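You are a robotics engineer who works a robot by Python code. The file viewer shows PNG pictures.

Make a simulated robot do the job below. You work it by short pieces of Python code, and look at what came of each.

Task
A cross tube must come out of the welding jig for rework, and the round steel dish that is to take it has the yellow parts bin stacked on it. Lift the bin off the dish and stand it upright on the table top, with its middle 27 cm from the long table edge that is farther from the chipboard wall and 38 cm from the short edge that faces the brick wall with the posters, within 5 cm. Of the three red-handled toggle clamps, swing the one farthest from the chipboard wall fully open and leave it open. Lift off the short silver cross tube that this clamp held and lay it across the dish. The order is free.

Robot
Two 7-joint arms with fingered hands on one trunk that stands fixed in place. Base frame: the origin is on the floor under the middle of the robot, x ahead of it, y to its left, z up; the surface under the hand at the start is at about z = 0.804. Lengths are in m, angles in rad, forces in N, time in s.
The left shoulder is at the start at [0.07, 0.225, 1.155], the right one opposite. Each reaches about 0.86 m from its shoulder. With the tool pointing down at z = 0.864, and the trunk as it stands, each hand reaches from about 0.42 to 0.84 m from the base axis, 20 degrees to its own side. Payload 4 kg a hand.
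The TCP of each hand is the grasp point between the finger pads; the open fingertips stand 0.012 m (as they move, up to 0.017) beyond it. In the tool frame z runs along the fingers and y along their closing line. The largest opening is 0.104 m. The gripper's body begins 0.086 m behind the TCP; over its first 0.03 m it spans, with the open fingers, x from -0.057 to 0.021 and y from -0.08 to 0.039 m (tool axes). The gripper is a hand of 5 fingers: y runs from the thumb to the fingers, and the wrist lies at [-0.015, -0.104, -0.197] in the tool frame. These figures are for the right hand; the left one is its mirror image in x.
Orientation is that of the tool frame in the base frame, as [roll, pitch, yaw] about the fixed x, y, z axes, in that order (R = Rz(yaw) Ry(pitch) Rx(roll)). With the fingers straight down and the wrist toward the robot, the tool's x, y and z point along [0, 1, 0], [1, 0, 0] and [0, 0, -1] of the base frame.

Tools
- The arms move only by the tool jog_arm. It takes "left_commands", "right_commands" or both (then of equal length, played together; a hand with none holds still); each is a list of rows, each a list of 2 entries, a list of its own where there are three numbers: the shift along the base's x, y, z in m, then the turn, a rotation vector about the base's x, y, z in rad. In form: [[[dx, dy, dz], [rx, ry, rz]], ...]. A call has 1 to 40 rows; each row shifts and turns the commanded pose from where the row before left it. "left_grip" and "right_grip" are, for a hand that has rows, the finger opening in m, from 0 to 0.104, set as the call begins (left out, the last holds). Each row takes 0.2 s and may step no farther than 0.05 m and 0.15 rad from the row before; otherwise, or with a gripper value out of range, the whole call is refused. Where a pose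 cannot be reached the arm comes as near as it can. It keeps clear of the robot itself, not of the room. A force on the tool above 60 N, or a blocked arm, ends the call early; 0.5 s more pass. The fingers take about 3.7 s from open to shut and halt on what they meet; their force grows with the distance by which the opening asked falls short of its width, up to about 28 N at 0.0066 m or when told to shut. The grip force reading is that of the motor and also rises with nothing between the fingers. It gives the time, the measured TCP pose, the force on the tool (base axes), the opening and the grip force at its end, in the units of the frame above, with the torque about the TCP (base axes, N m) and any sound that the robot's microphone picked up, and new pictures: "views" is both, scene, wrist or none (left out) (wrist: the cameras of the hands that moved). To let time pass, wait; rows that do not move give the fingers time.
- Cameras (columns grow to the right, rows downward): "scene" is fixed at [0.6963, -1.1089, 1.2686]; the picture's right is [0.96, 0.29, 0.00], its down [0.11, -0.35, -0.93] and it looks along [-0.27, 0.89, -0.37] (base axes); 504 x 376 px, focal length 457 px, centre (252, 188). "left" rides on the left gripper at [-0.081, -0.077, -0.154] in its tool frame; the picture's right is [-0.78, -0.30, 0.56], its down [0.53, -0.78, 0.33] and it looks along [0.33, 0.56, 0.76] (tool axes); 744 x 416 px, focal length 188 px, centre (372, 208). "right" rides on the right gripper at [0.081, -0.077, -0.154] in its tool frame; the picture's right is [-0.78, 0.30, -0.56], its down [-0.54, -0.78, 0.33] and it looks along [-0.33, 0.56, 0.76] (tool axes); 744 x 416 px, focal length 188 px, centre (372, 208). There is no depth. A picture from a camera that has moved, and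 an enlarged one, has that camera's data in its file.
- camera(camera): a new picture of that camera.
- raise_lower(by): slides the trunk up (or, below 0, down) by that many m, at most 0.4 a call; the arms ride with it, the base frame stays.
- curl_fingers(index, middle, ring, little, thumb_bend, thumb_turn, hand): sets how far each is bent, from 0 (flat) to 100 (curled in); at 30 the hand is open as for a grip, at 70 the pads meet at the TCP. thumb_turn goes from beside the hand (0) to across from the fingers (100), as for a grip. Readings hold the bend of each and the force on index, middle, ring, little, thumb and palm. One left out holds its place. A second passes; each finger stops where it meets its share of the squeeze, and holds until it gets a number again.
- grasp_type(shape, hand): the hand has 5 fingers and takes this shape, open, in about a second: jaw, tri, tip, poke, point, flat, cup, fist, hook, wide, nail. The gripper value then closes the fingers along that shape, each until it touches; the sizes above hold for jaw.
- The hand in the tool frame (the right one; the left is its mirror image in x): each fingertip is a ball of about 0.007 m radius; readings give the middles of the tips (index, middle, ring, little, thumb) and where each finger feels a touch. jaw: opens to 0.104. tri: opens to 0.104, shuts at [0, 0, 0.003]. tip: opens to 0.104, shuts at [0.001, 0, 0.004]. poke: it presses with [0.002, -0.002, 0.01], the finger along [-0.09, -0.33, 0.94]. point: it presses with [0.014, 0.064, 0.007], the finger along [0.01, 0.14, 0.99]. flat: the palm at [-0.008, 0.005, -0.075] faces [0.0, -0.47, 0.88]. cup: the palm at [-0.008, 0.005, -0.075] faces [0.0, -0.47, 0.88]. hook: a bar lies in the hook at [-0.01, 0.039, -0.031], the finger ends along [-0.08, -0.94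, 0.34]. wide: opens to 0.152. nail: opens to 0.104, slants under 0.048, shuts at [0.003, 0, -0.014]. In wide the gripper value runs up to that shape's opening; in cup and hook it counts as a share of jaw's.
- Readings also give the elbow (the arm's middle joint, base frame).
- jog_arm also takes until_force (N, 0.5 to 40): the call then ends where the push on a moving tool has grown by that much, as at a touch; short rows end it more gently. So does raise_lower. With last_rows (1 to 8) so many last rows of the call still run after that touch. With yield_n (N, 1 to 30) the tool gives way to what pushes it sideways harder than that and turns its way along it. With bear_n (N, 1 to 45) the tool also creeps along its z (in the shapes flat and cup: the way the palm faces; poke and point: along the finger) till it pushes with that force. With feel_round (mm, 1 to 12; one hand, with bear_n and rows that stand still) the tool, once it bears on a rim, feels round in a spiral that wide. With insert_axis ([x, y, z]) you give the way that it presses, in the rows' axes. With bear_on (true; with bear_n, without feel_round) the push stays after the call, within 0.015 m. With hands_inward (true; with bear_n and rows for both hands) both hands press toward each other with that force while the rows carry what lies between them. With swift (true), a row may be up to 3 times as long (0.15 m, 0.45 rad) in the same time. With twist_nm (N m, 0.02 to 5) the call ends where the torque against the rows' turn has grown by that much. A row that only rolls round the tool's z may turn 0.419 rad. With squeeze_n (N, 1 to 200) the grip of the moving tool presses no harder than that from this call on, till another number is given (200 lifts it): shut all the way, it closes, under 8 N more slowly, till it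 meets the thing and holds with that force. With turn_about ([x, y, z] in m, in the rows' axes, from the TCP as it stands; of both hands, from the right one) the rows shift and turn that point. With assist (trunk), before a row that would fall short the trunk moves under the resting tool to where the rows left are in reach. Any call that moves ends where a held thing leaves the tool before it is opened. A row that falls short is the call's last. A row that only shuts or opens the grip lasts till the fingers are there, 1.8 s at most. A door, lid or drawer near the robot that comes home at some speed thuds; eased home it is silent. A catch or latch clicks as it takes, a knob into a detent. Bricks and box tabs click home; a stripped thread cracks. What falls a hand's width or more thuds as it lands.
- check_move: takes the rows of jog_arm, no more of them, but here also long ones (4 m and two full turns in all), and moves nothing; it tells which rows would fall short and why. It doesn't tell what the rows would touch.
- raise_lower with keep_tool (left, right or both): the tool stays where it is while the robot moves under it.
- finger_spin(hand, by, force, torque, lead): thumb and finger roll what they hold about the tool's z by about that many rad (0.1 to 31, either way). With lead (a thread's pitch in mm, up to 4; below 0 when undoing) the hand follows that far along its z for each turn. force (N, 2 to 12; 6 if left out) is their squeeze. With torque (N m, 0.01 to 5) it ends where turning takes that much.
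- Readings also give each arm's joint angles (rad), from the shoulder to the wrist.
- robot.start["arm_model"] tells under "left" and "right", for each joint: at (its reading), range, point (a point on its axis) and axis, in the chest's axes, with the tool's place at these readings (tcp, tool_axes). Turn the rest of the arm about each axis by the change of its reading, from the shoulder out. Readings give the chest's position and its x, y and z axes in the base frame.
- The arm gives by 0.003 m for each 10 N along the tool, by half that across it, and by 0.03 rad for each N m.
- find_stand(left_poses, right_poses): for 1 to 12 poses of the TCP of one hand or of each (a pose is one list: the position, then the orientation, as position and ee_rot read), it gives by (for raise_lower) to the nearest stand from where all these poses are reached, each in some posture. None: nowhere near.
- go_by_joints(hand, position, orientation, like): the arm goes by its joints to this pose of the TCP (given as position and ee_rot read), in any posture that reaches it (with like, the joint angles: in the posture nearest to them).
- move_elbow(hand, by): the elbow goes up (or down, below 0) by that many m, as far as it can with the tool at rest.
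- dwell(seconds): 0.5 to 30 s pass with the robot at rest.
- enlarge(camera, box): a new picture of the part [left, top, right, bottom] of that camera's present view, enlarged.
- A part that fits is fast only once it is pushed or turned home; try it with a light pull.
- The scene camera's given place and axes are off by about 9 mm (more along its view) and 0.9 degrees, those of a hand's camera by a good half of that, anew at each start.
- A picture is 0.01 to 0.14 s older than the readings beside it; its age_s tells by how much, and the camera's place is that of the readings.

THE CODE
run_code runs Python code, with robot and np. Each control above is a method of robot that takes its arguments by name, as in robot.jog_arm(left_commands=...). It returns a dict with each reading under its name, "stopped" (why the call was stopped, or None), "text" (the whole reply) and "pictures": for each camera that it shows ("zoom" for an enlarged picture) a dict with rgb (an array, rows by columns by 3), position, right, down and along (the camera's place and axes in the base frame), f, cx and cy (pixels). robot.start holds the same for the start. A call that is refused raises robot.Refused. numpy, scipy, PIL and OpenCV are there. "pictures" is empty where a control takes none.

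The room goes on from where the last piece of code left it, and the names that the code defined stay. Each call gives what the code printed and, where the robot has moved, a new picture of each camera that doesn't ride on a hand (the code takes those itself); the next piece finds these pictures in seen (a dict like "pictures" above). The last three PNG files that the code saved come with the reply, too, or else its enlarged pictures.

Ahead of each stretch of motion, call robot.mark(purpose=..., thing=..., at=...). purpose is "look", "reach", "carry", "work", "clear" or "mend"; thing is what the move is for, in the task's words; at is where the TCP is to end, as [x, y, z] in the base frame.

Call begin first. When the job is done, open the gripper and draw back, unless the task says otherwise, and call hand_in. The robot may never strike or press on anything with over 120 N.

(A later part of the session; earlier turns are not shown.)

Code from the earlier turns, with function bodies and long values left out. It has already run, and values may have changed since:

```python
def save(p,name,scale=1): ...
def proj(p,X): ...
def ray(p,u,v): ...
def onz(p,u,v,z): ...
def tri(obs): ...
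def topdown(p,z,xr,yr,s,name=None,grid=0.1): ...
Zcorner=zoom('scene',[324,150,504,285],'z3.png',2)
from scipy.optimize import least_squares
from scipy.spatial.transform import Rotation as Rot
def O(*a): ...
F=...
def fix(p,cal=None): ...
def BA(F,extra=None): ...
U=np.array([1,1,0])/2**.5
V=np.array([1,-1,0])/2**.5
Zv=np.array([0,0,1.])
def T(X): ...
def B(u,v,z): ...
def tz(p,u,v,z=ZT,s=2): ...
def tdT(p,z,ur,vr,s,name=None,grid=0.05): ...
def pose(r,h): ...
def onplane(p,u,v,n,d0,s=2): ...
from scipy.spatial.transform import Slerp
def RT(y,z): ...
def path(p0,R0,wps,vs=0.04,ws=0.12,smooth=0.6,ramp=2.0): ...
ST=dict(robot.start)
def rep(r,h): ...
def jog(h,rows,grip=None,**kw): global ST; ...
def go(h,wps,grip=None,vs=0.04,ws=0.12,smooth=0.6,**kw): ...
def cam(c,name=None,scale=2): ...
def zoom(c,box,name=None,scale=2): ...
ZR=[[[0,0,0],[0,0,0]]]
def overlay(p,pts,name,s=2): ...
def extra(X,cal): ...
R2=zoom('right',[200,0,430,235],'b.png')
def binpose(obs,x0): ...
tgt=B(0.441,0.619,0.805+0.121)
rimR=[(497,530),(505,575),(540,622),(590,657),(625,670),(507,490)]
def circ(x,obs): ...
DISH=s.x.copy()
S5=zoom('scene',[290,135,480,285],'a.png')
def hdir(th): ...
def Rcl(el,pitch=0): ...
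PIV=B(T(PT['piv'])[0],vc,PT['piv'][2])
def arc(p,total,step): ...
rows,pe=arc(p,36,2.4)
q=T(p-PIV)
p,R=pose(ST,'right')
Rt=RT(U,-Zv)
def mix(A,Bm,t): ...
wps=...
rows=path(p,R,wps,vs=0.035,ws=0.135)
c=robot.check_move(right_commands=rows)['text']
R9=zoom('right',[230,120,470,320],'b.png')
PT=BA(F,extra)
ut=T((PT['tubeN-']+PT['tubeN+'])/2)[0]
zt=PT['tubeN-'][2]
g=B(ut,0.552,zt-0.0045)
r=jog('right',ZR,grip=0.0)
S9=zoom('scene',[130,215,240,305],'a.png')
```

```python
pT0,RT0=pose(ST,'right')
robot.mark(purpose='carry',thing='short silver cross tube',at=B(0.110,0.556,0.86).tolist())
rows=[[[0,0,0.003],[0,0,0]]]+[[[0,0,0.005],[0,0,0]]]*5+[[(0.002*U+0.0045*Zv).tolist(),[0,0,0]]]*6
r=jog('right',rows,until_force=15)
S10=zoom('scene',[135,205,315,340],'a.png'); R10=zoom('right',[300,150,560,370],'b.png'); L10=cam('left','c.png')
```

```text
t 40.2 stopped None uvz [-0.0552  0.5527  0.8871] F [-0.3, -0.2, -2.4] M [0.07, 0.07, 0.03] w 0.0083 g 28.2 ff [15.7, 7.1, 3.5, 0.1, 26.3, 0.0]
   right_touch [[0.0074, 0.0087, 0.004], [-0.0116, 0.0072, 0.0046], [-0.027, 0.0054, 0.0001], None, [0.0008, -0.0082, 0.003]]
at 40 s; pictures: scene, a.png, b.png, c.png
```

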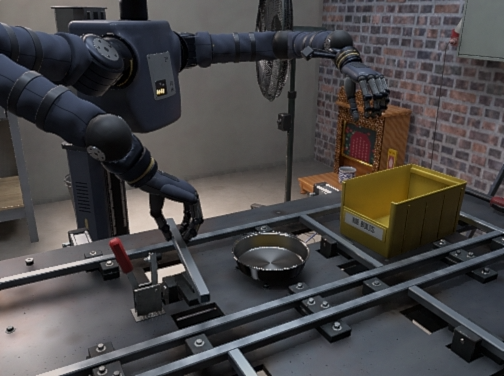

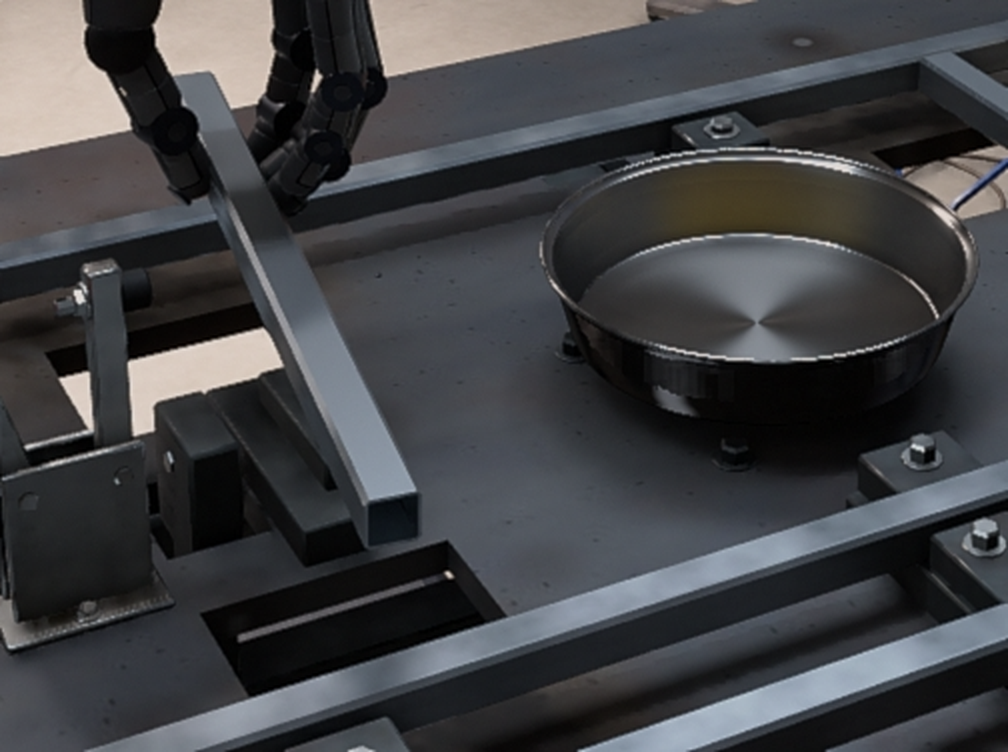

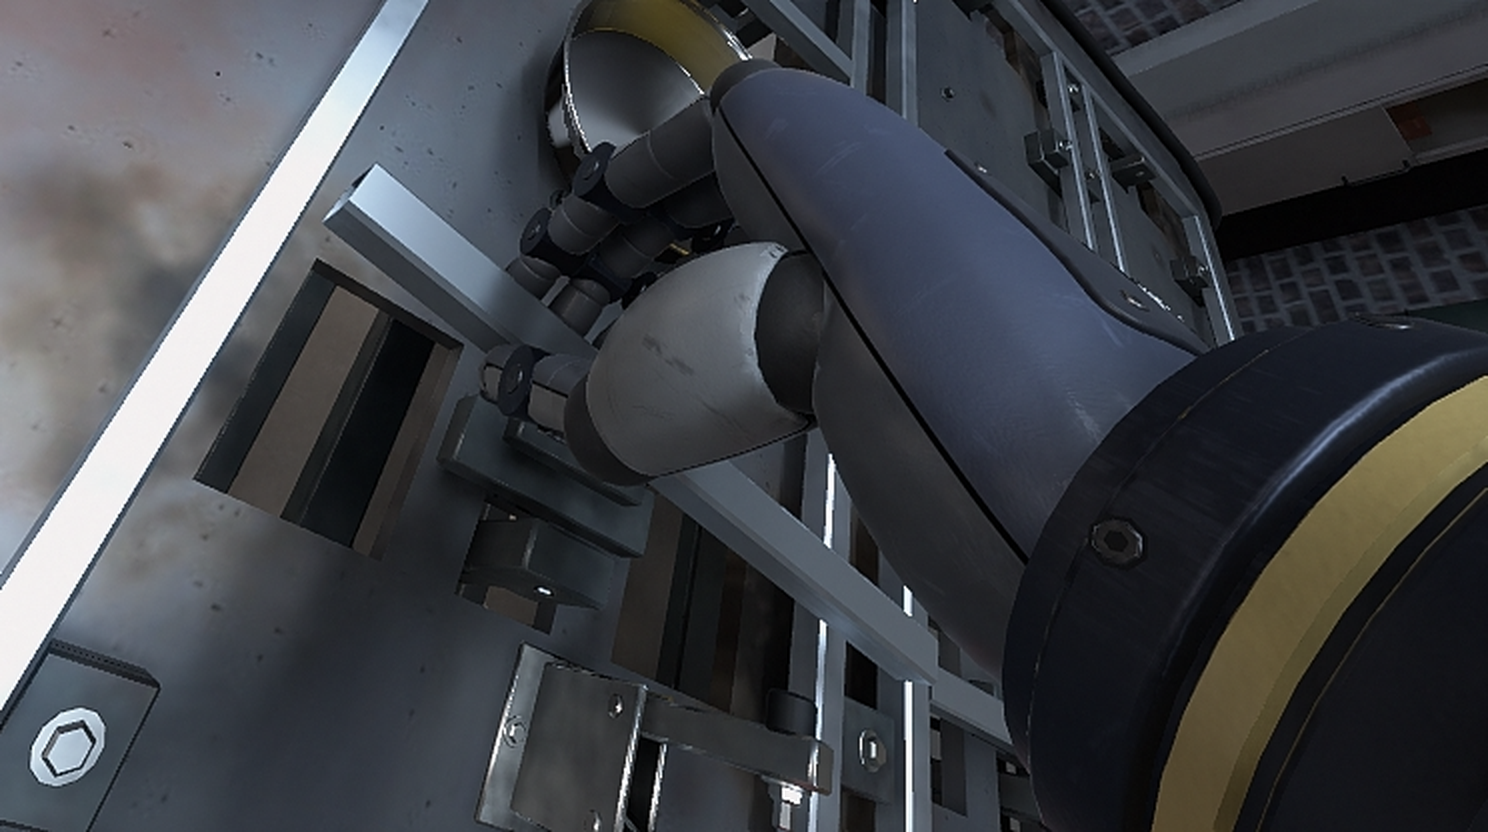

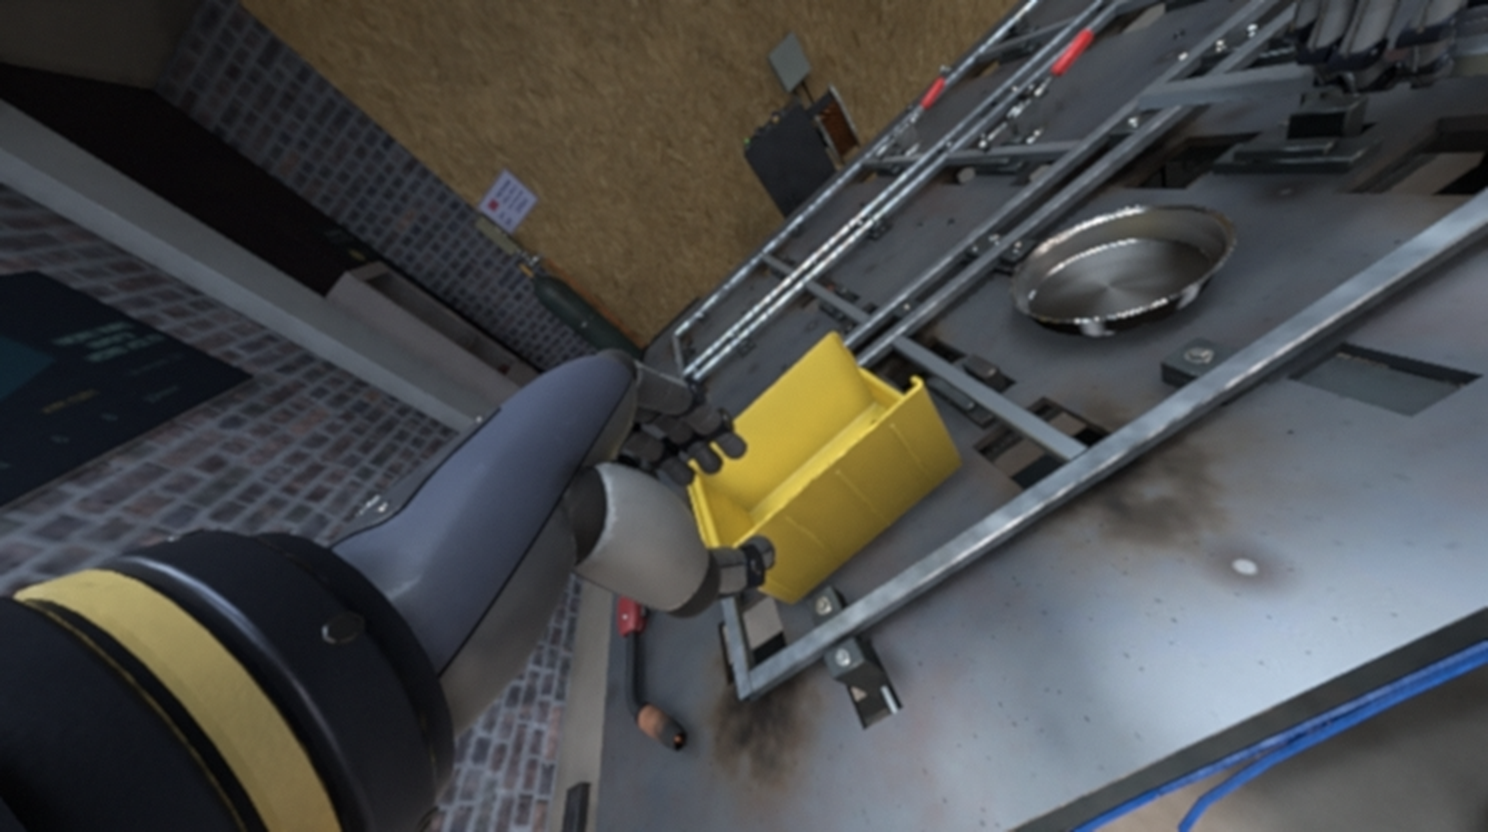

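```python
def tri2(*a): 
    X,e=tri([(fix(p),u,v) for p,u,v in O(*a)]); print(T(X),e); return X
Nm=tri2(S10,178,77,R10,349,200); Np=tri2(S10,212,73,R10,376,164)
Fm=tri2(S10,368,502,R10,936,667); Fp=tri2(S10,417,492,R10,936,638)
Nn=(Nm+Np)/2; Ff=(Fm+Fp)/2; d=Ff-Nn; print(np.linalg.norm(d),T(d))
rim=[(542,255),(570,303),(640,343),(760,361),(880,346),(950,310),(976,257),(940,203),(860,165),(750,151),(650,163),(580,195)]
rimL=[(1012,292),(1035,319),(1090,321),(1160,300),(1215,268),(1235,235),(1200,210),(1140,207),(1075,228),(1030,258)]
s=least_squares(circ,DISH,args=([(S10,u,v) for u,v in rim]+[(L10,u,v) for u,v in rimL]+[(R2,u,v) for u,v in rimR],)); print('dish',s.x,np.round(s.fun,4))
```

```text
[-0.0523  0.4925  0.8919] [array([-0.6,  0.4]), array([ 0.6, -0.8])]
[-0.04    0.4939  0.8917] [array([-0.1, -0. ]), array([ 0. , -0.1])]
[-0.0816  0.7459  0.881 ] [array([ 4.1, -2.8]), array([-1.5,  3.5])]
[-0.0703  0.7482  0.8808] [array([ 1.1, -0.9]), array([-0.4,  0.9])]
0.25585395045190346 [-0.0298  0.2539 -0.0109]
dish [0.11   0.62   0.8464 0.0743] [ 0.0003  0.0003  0.0012 -0.0003 -0.0008 -0.001  -0.0006 -0.0005  0.0005
  0.0002 -0.     -0.0009 -0.0002  0.0025  0.0001 -0.0038 -0.0023 -0.0012
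 -0.0038  0.0012  0.0007 -0.0002  0.001   0.0018  0.0014  0.0016  0.0015
  0.0015]
at 40 s; pictures: none, as the robot has not moved
```

```python
DISH=s.x.copy()
p,R=pose(ST,'right')
dn=d/np.linalg.norm(d); dh=np.array([dn[0],dn[1],0]); dh/=np.linalg.norm(dh)
Q=Rot.from_rotvec(np.cross(dn,dh)).as_matrix()
ctr=(Nn+Ff)/2
pg=B(DISH[0],DISH[1],DISH[2]+0.016)+0.008*dh+Q@(p-ctr); Rg=Q@R
print(T(pg))
robot.mark(purpose='carry',thing='short silver cross tube',at=pg.tolist())
r=go('right',[(pg+[0,0,0.032]-0.012*U,Rg),(pg+[0,0,0.008],Rg)],vs=0.025,smooth=0.5)
r=jog('right',[[[0,0,-0.002],[0,0,0]]]*7,until_force=3.0)
S11=zoom('scene',[205,200,335,310],'a.png'); R11=zoom('right',[280,150,540,370],'b.png'); L11=zoom('left',[470,60,680,190],'c.png')
```

```text
[0.1149 0.5606 0.8602]
t 42.8 stopped None uvz [0.1141 0.5609 0.8663] F [-0.4, 0.7, -1.3] M [0.04, 0.04, 0.0] w 0.0083 g 28.2 ff [16.8, 6.9, 5.4, 0.0, 29.1, 0.0]
   right_touch [[0.0113, 0.007, 0.0036], [-0.0107, 0.0057, 0.0043], [-0.0268, 0.0063, 0.0013], None, [0.0013, -0.0094, 0.0035]]
t 44.5 stopped stopped in row 6 (right hand): the force on the tool changed by as much as was asked; the commanded pose now lies on the row's line, as far along as the tool got uvz [0.1155 0.5613 0.8591] F [-1.2, -0.1, -0.6] M [0.02, -0.01, -0.01] w 0.0083 g 27.4 ff [16.0, 7.9, 2.1, 0.1, 26.1, 0.0]
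   right_touch [[0.0069, 0.0083, 0.0032], [-0.0104, 0.0062, 0.0032], [-0.0258, 0.0014, -0.0008], None, [0.0004, -0.0084, 0.0024]]
at 45 s; pictures: scene, a.png, b.png, c.png
```

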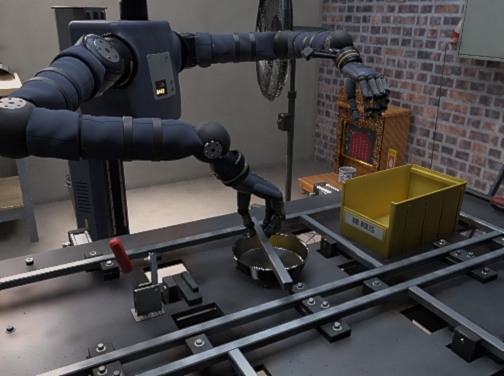

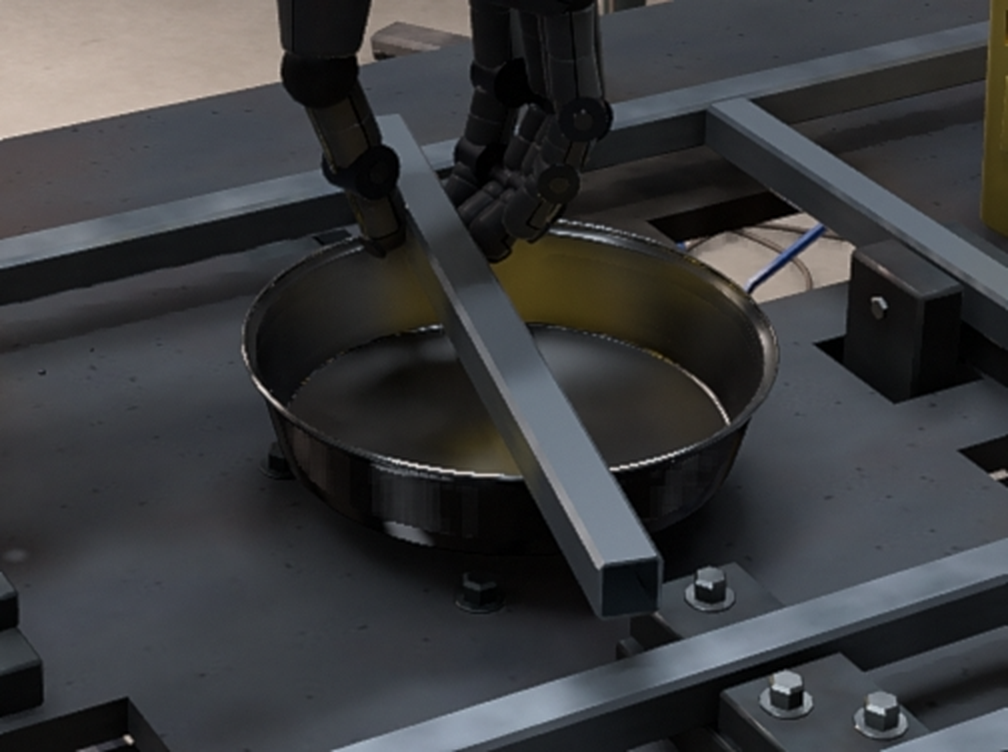

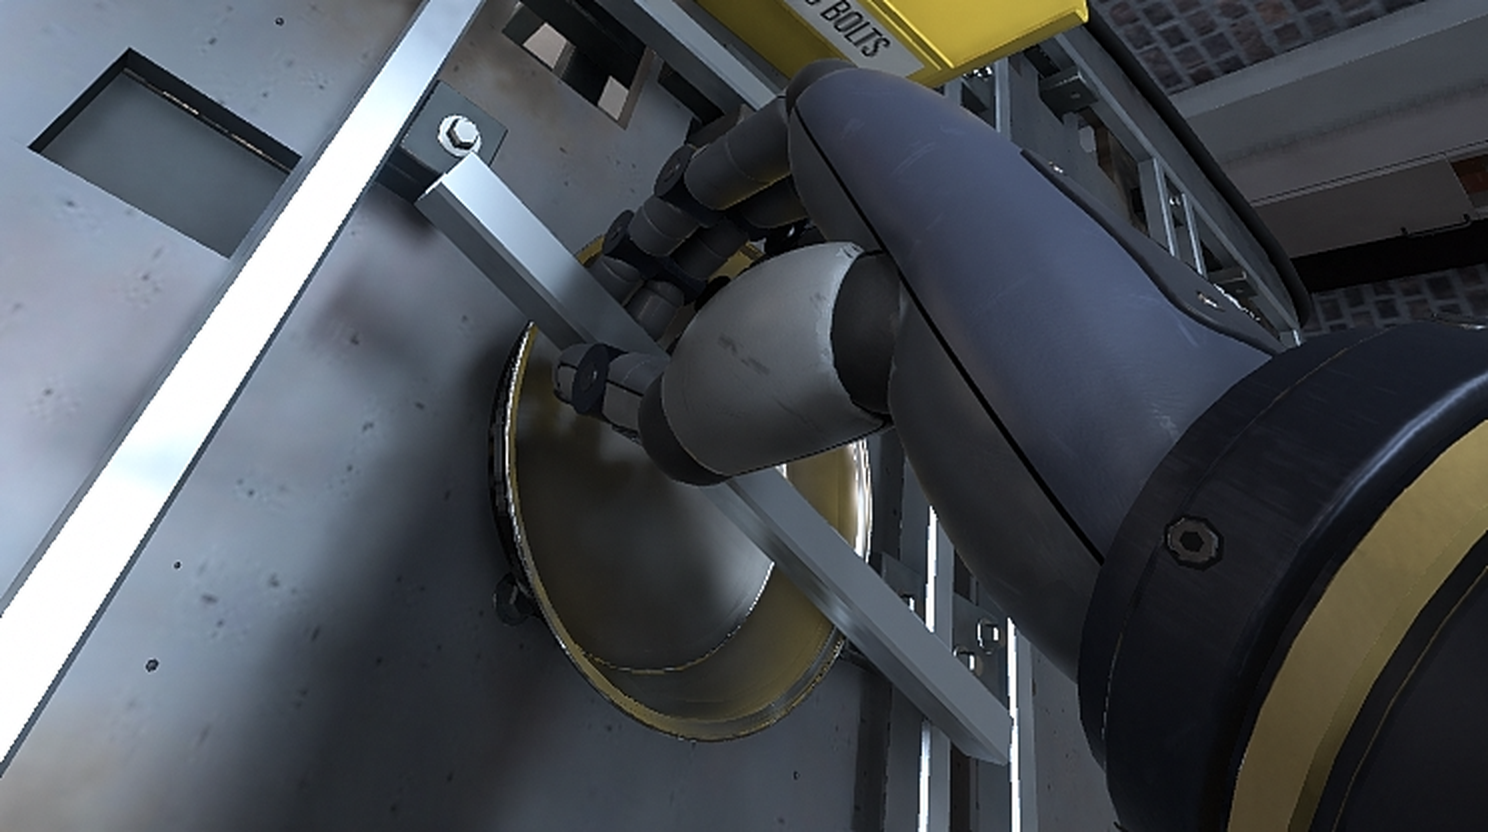

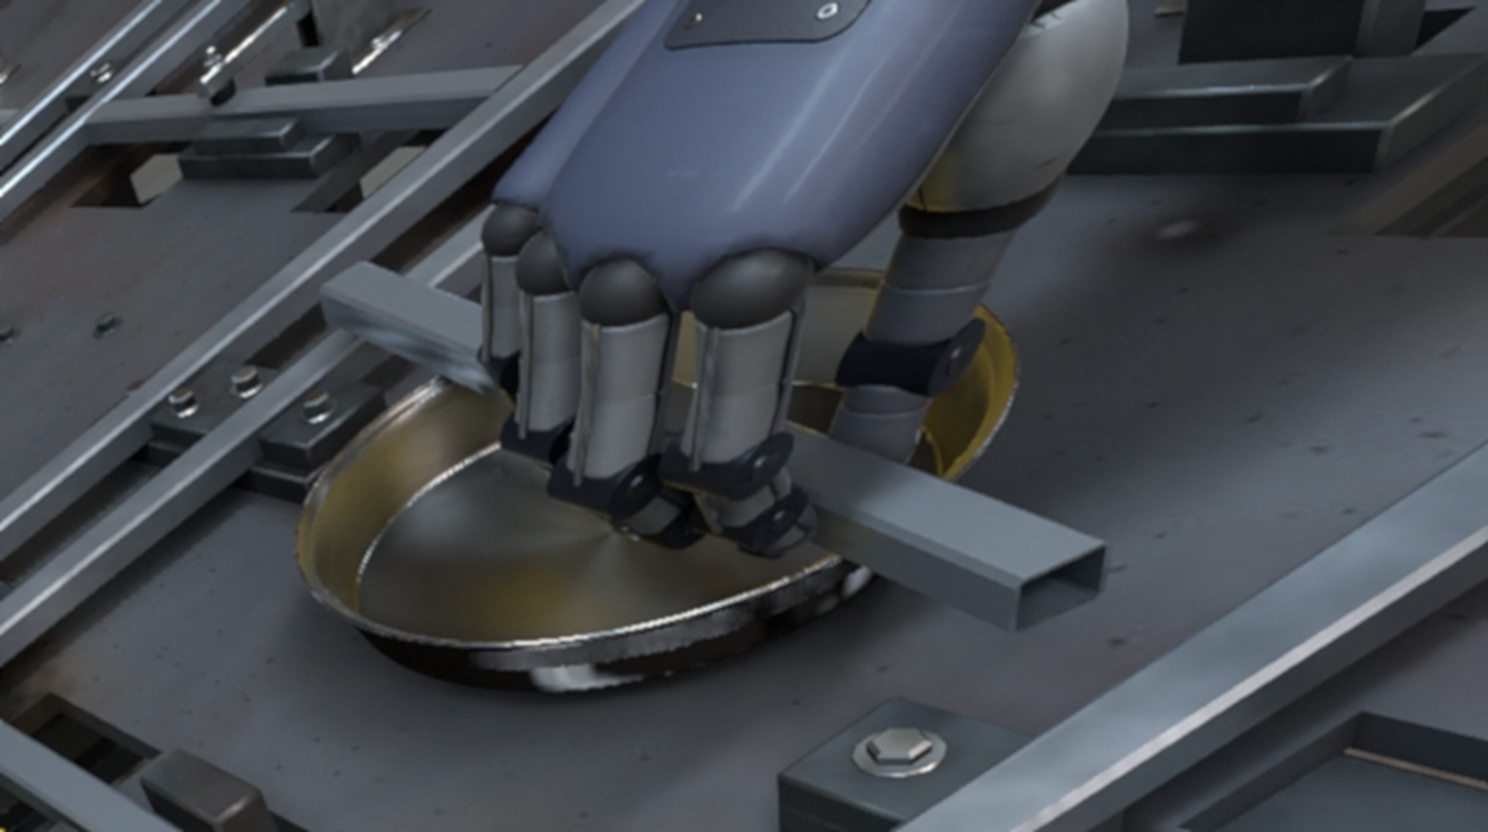

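```python
Np=tri2(S11,399,114,R11,474,153,L11,1018,585); Fp=tri2(S11,659,557,L11,322,287)
assert abs(Np[2]-0.862)<0.005 and abs(Fp[2]-0.862)<0.006
p,R=pose(ST,'right')
pe=B(0.09,0.52,1.03)
robot.mark(purpose='clear',thing='short silver cross tube',at=pe.tolist())
r=jog('right',ZR,grip=0.034)
r=go('right',[(p+[0,0,0.07],R),(pe,R)],grip=0.09,vs=0.03)
S12=zoom('scene',[90,200,335,335],'a.png'); R12=cam('right','b.png'); L12=zoom('left',[320,20,700,320],'c.png')
```

```text
[0.1362 0.5057 0.8625] [array([-0.1,  1.1]), array([ 2., -1.]), array([ 3.5, -0.4])]
[0.0731 0.7554 0.8626] [array([3.8, 0.3]), array([ 2.8, -1.3])]
t 45.8 stopped None uvz [0.1155 0.5612 0.8592] F [0.5, 0.6, 0.5] M [0.03, 0.06, 0.0] w 0.0354 g 0.0 ff [0.2, 0.0, 0.1, 0.0, 0.0, 0.0]
t 47.8 stopped None uvz [0.0902 0.5202 1.0299] F [0.5, 0.3, -0.8] M [-0.01, -0.02, -0.03] w 0.0895 g 0.1 ff [0.0, 0.0, 0.1, 0.0, 0.0, 0.2]
at 48 s; pictures: scene, a.png, b.png, c.png
```

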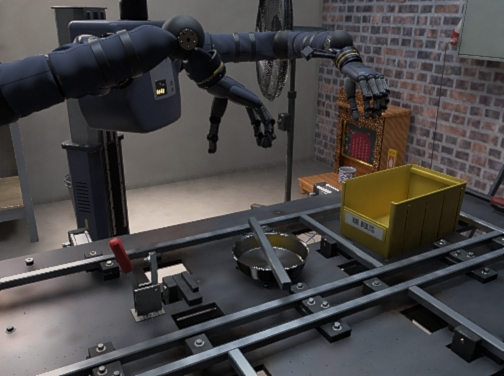

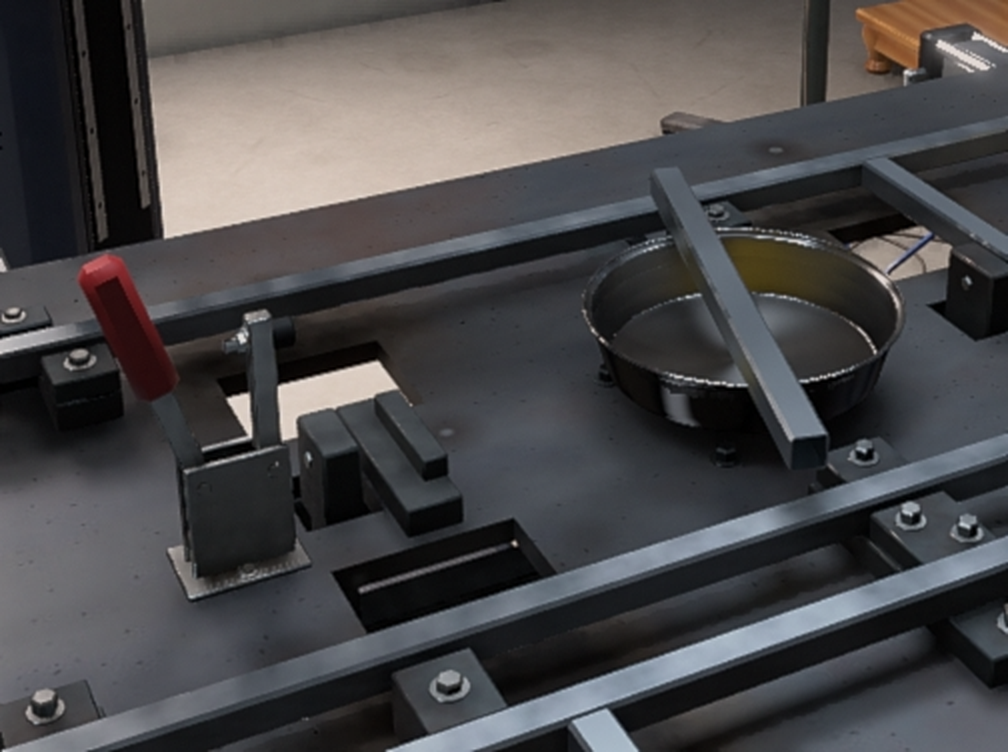

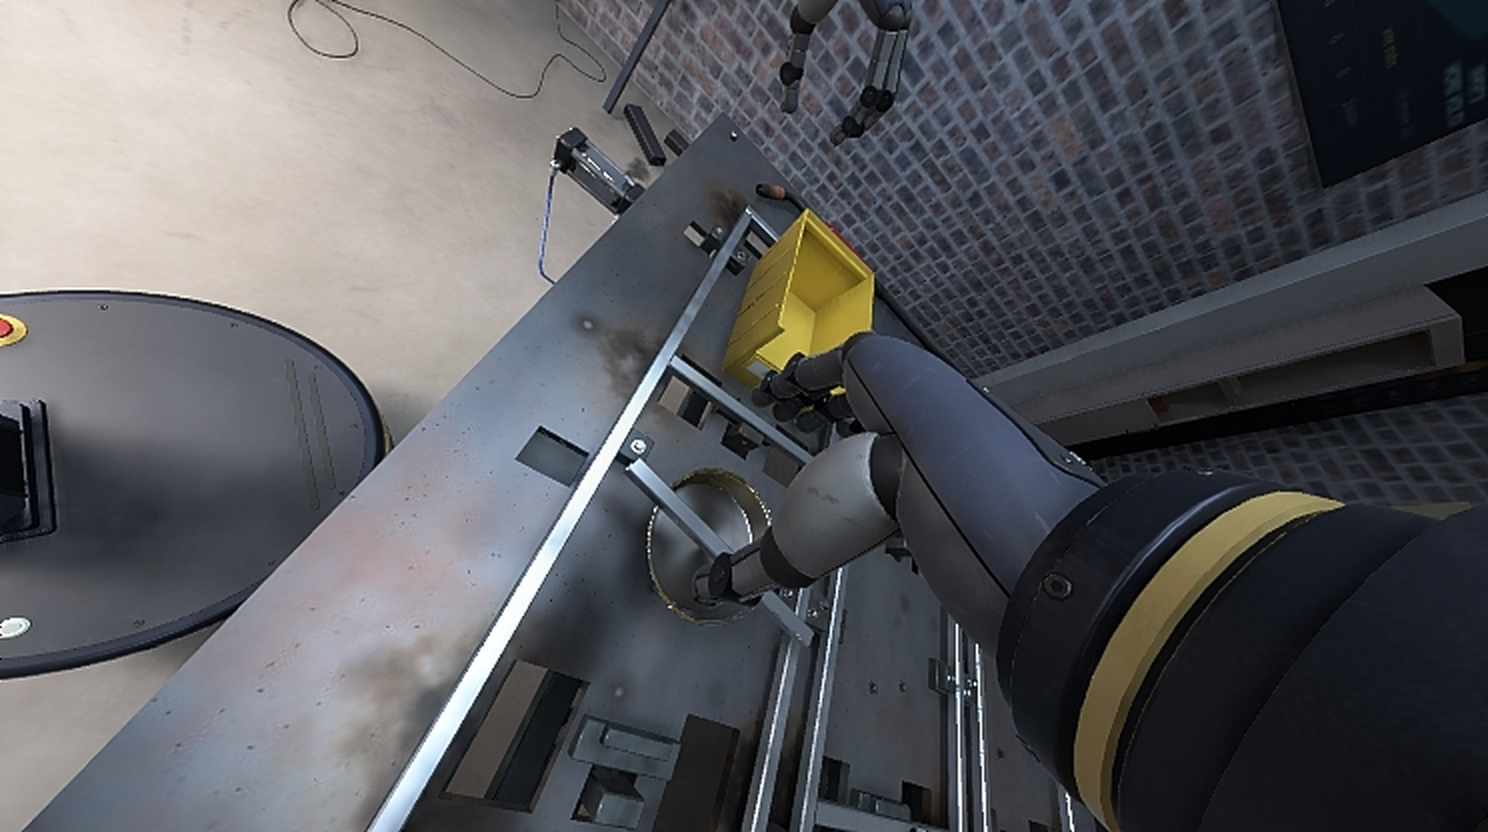

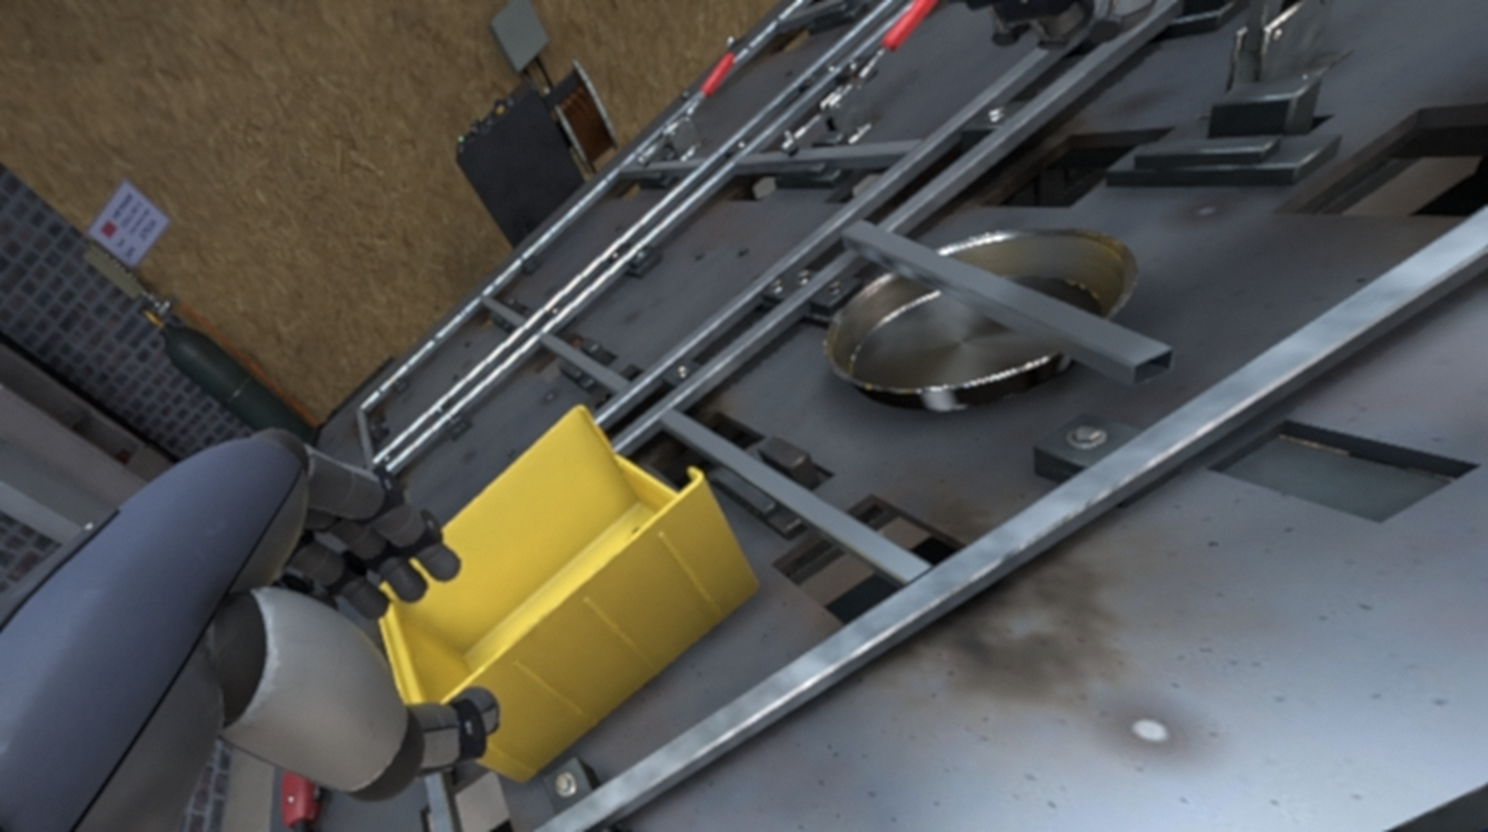

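```python
C=tri2(Zcorner,588,125,R12,724,112)
pb,Rb=binpose([('bin+-',S5,637,145),('bin++',S5,913,234),('bin-+',S5,557,344),('bin--',S5,292,232),('bin--',L12,702,476),('bin-+',L12,582,406),('bin+-',R12,807,209),('bin++',R12,873,273)],tgt)
print('from long edge',T(pb)[1]-0.349,'from short edge',T(C)[0]-T(pb)[0])
for nm,p_,a,b,c_,d_ in [('just after release',S9,150,218,393,300),('now',S12,99,262,256,315)]:
    h=T(onplane(p_,a,b,V,0.646)-PIV); m=T(onplane(p_,c_,d_,V,0.646)-PT['piv2'])
    print(nm,'handle',np.degrees(np.arctan2(h[2],-h[0])),'arm',np.degrees(np.arctan2(m[2],m[0])))
```

```text
[0.8387 0.3512 0.8062] [array([-0.4,  0.9]), array([ 0.2, -0.3])]
res [-0.1  0.   0.2  0.   0.3  0.1 -0.8 -0.2  0.1  0.3 -0.6  0.2  0.5  0.1
  0.1  0.5]
top centre [0.4443 0.6185 0.9293] rot deg (u,v,z) [ 0.4457 -0.3689  5.2588]
from long edge 0.2694915397760833 from short edge 0.39431901246161744
just after release handle 99.10852824870544 arm 61.841749661990626
now handle 73.92092404861721 arm 90.56934781236414
at 48 s; pictures: none, as the robot has not moved
```

Request:
hand_in()

```text
Handed in.
```

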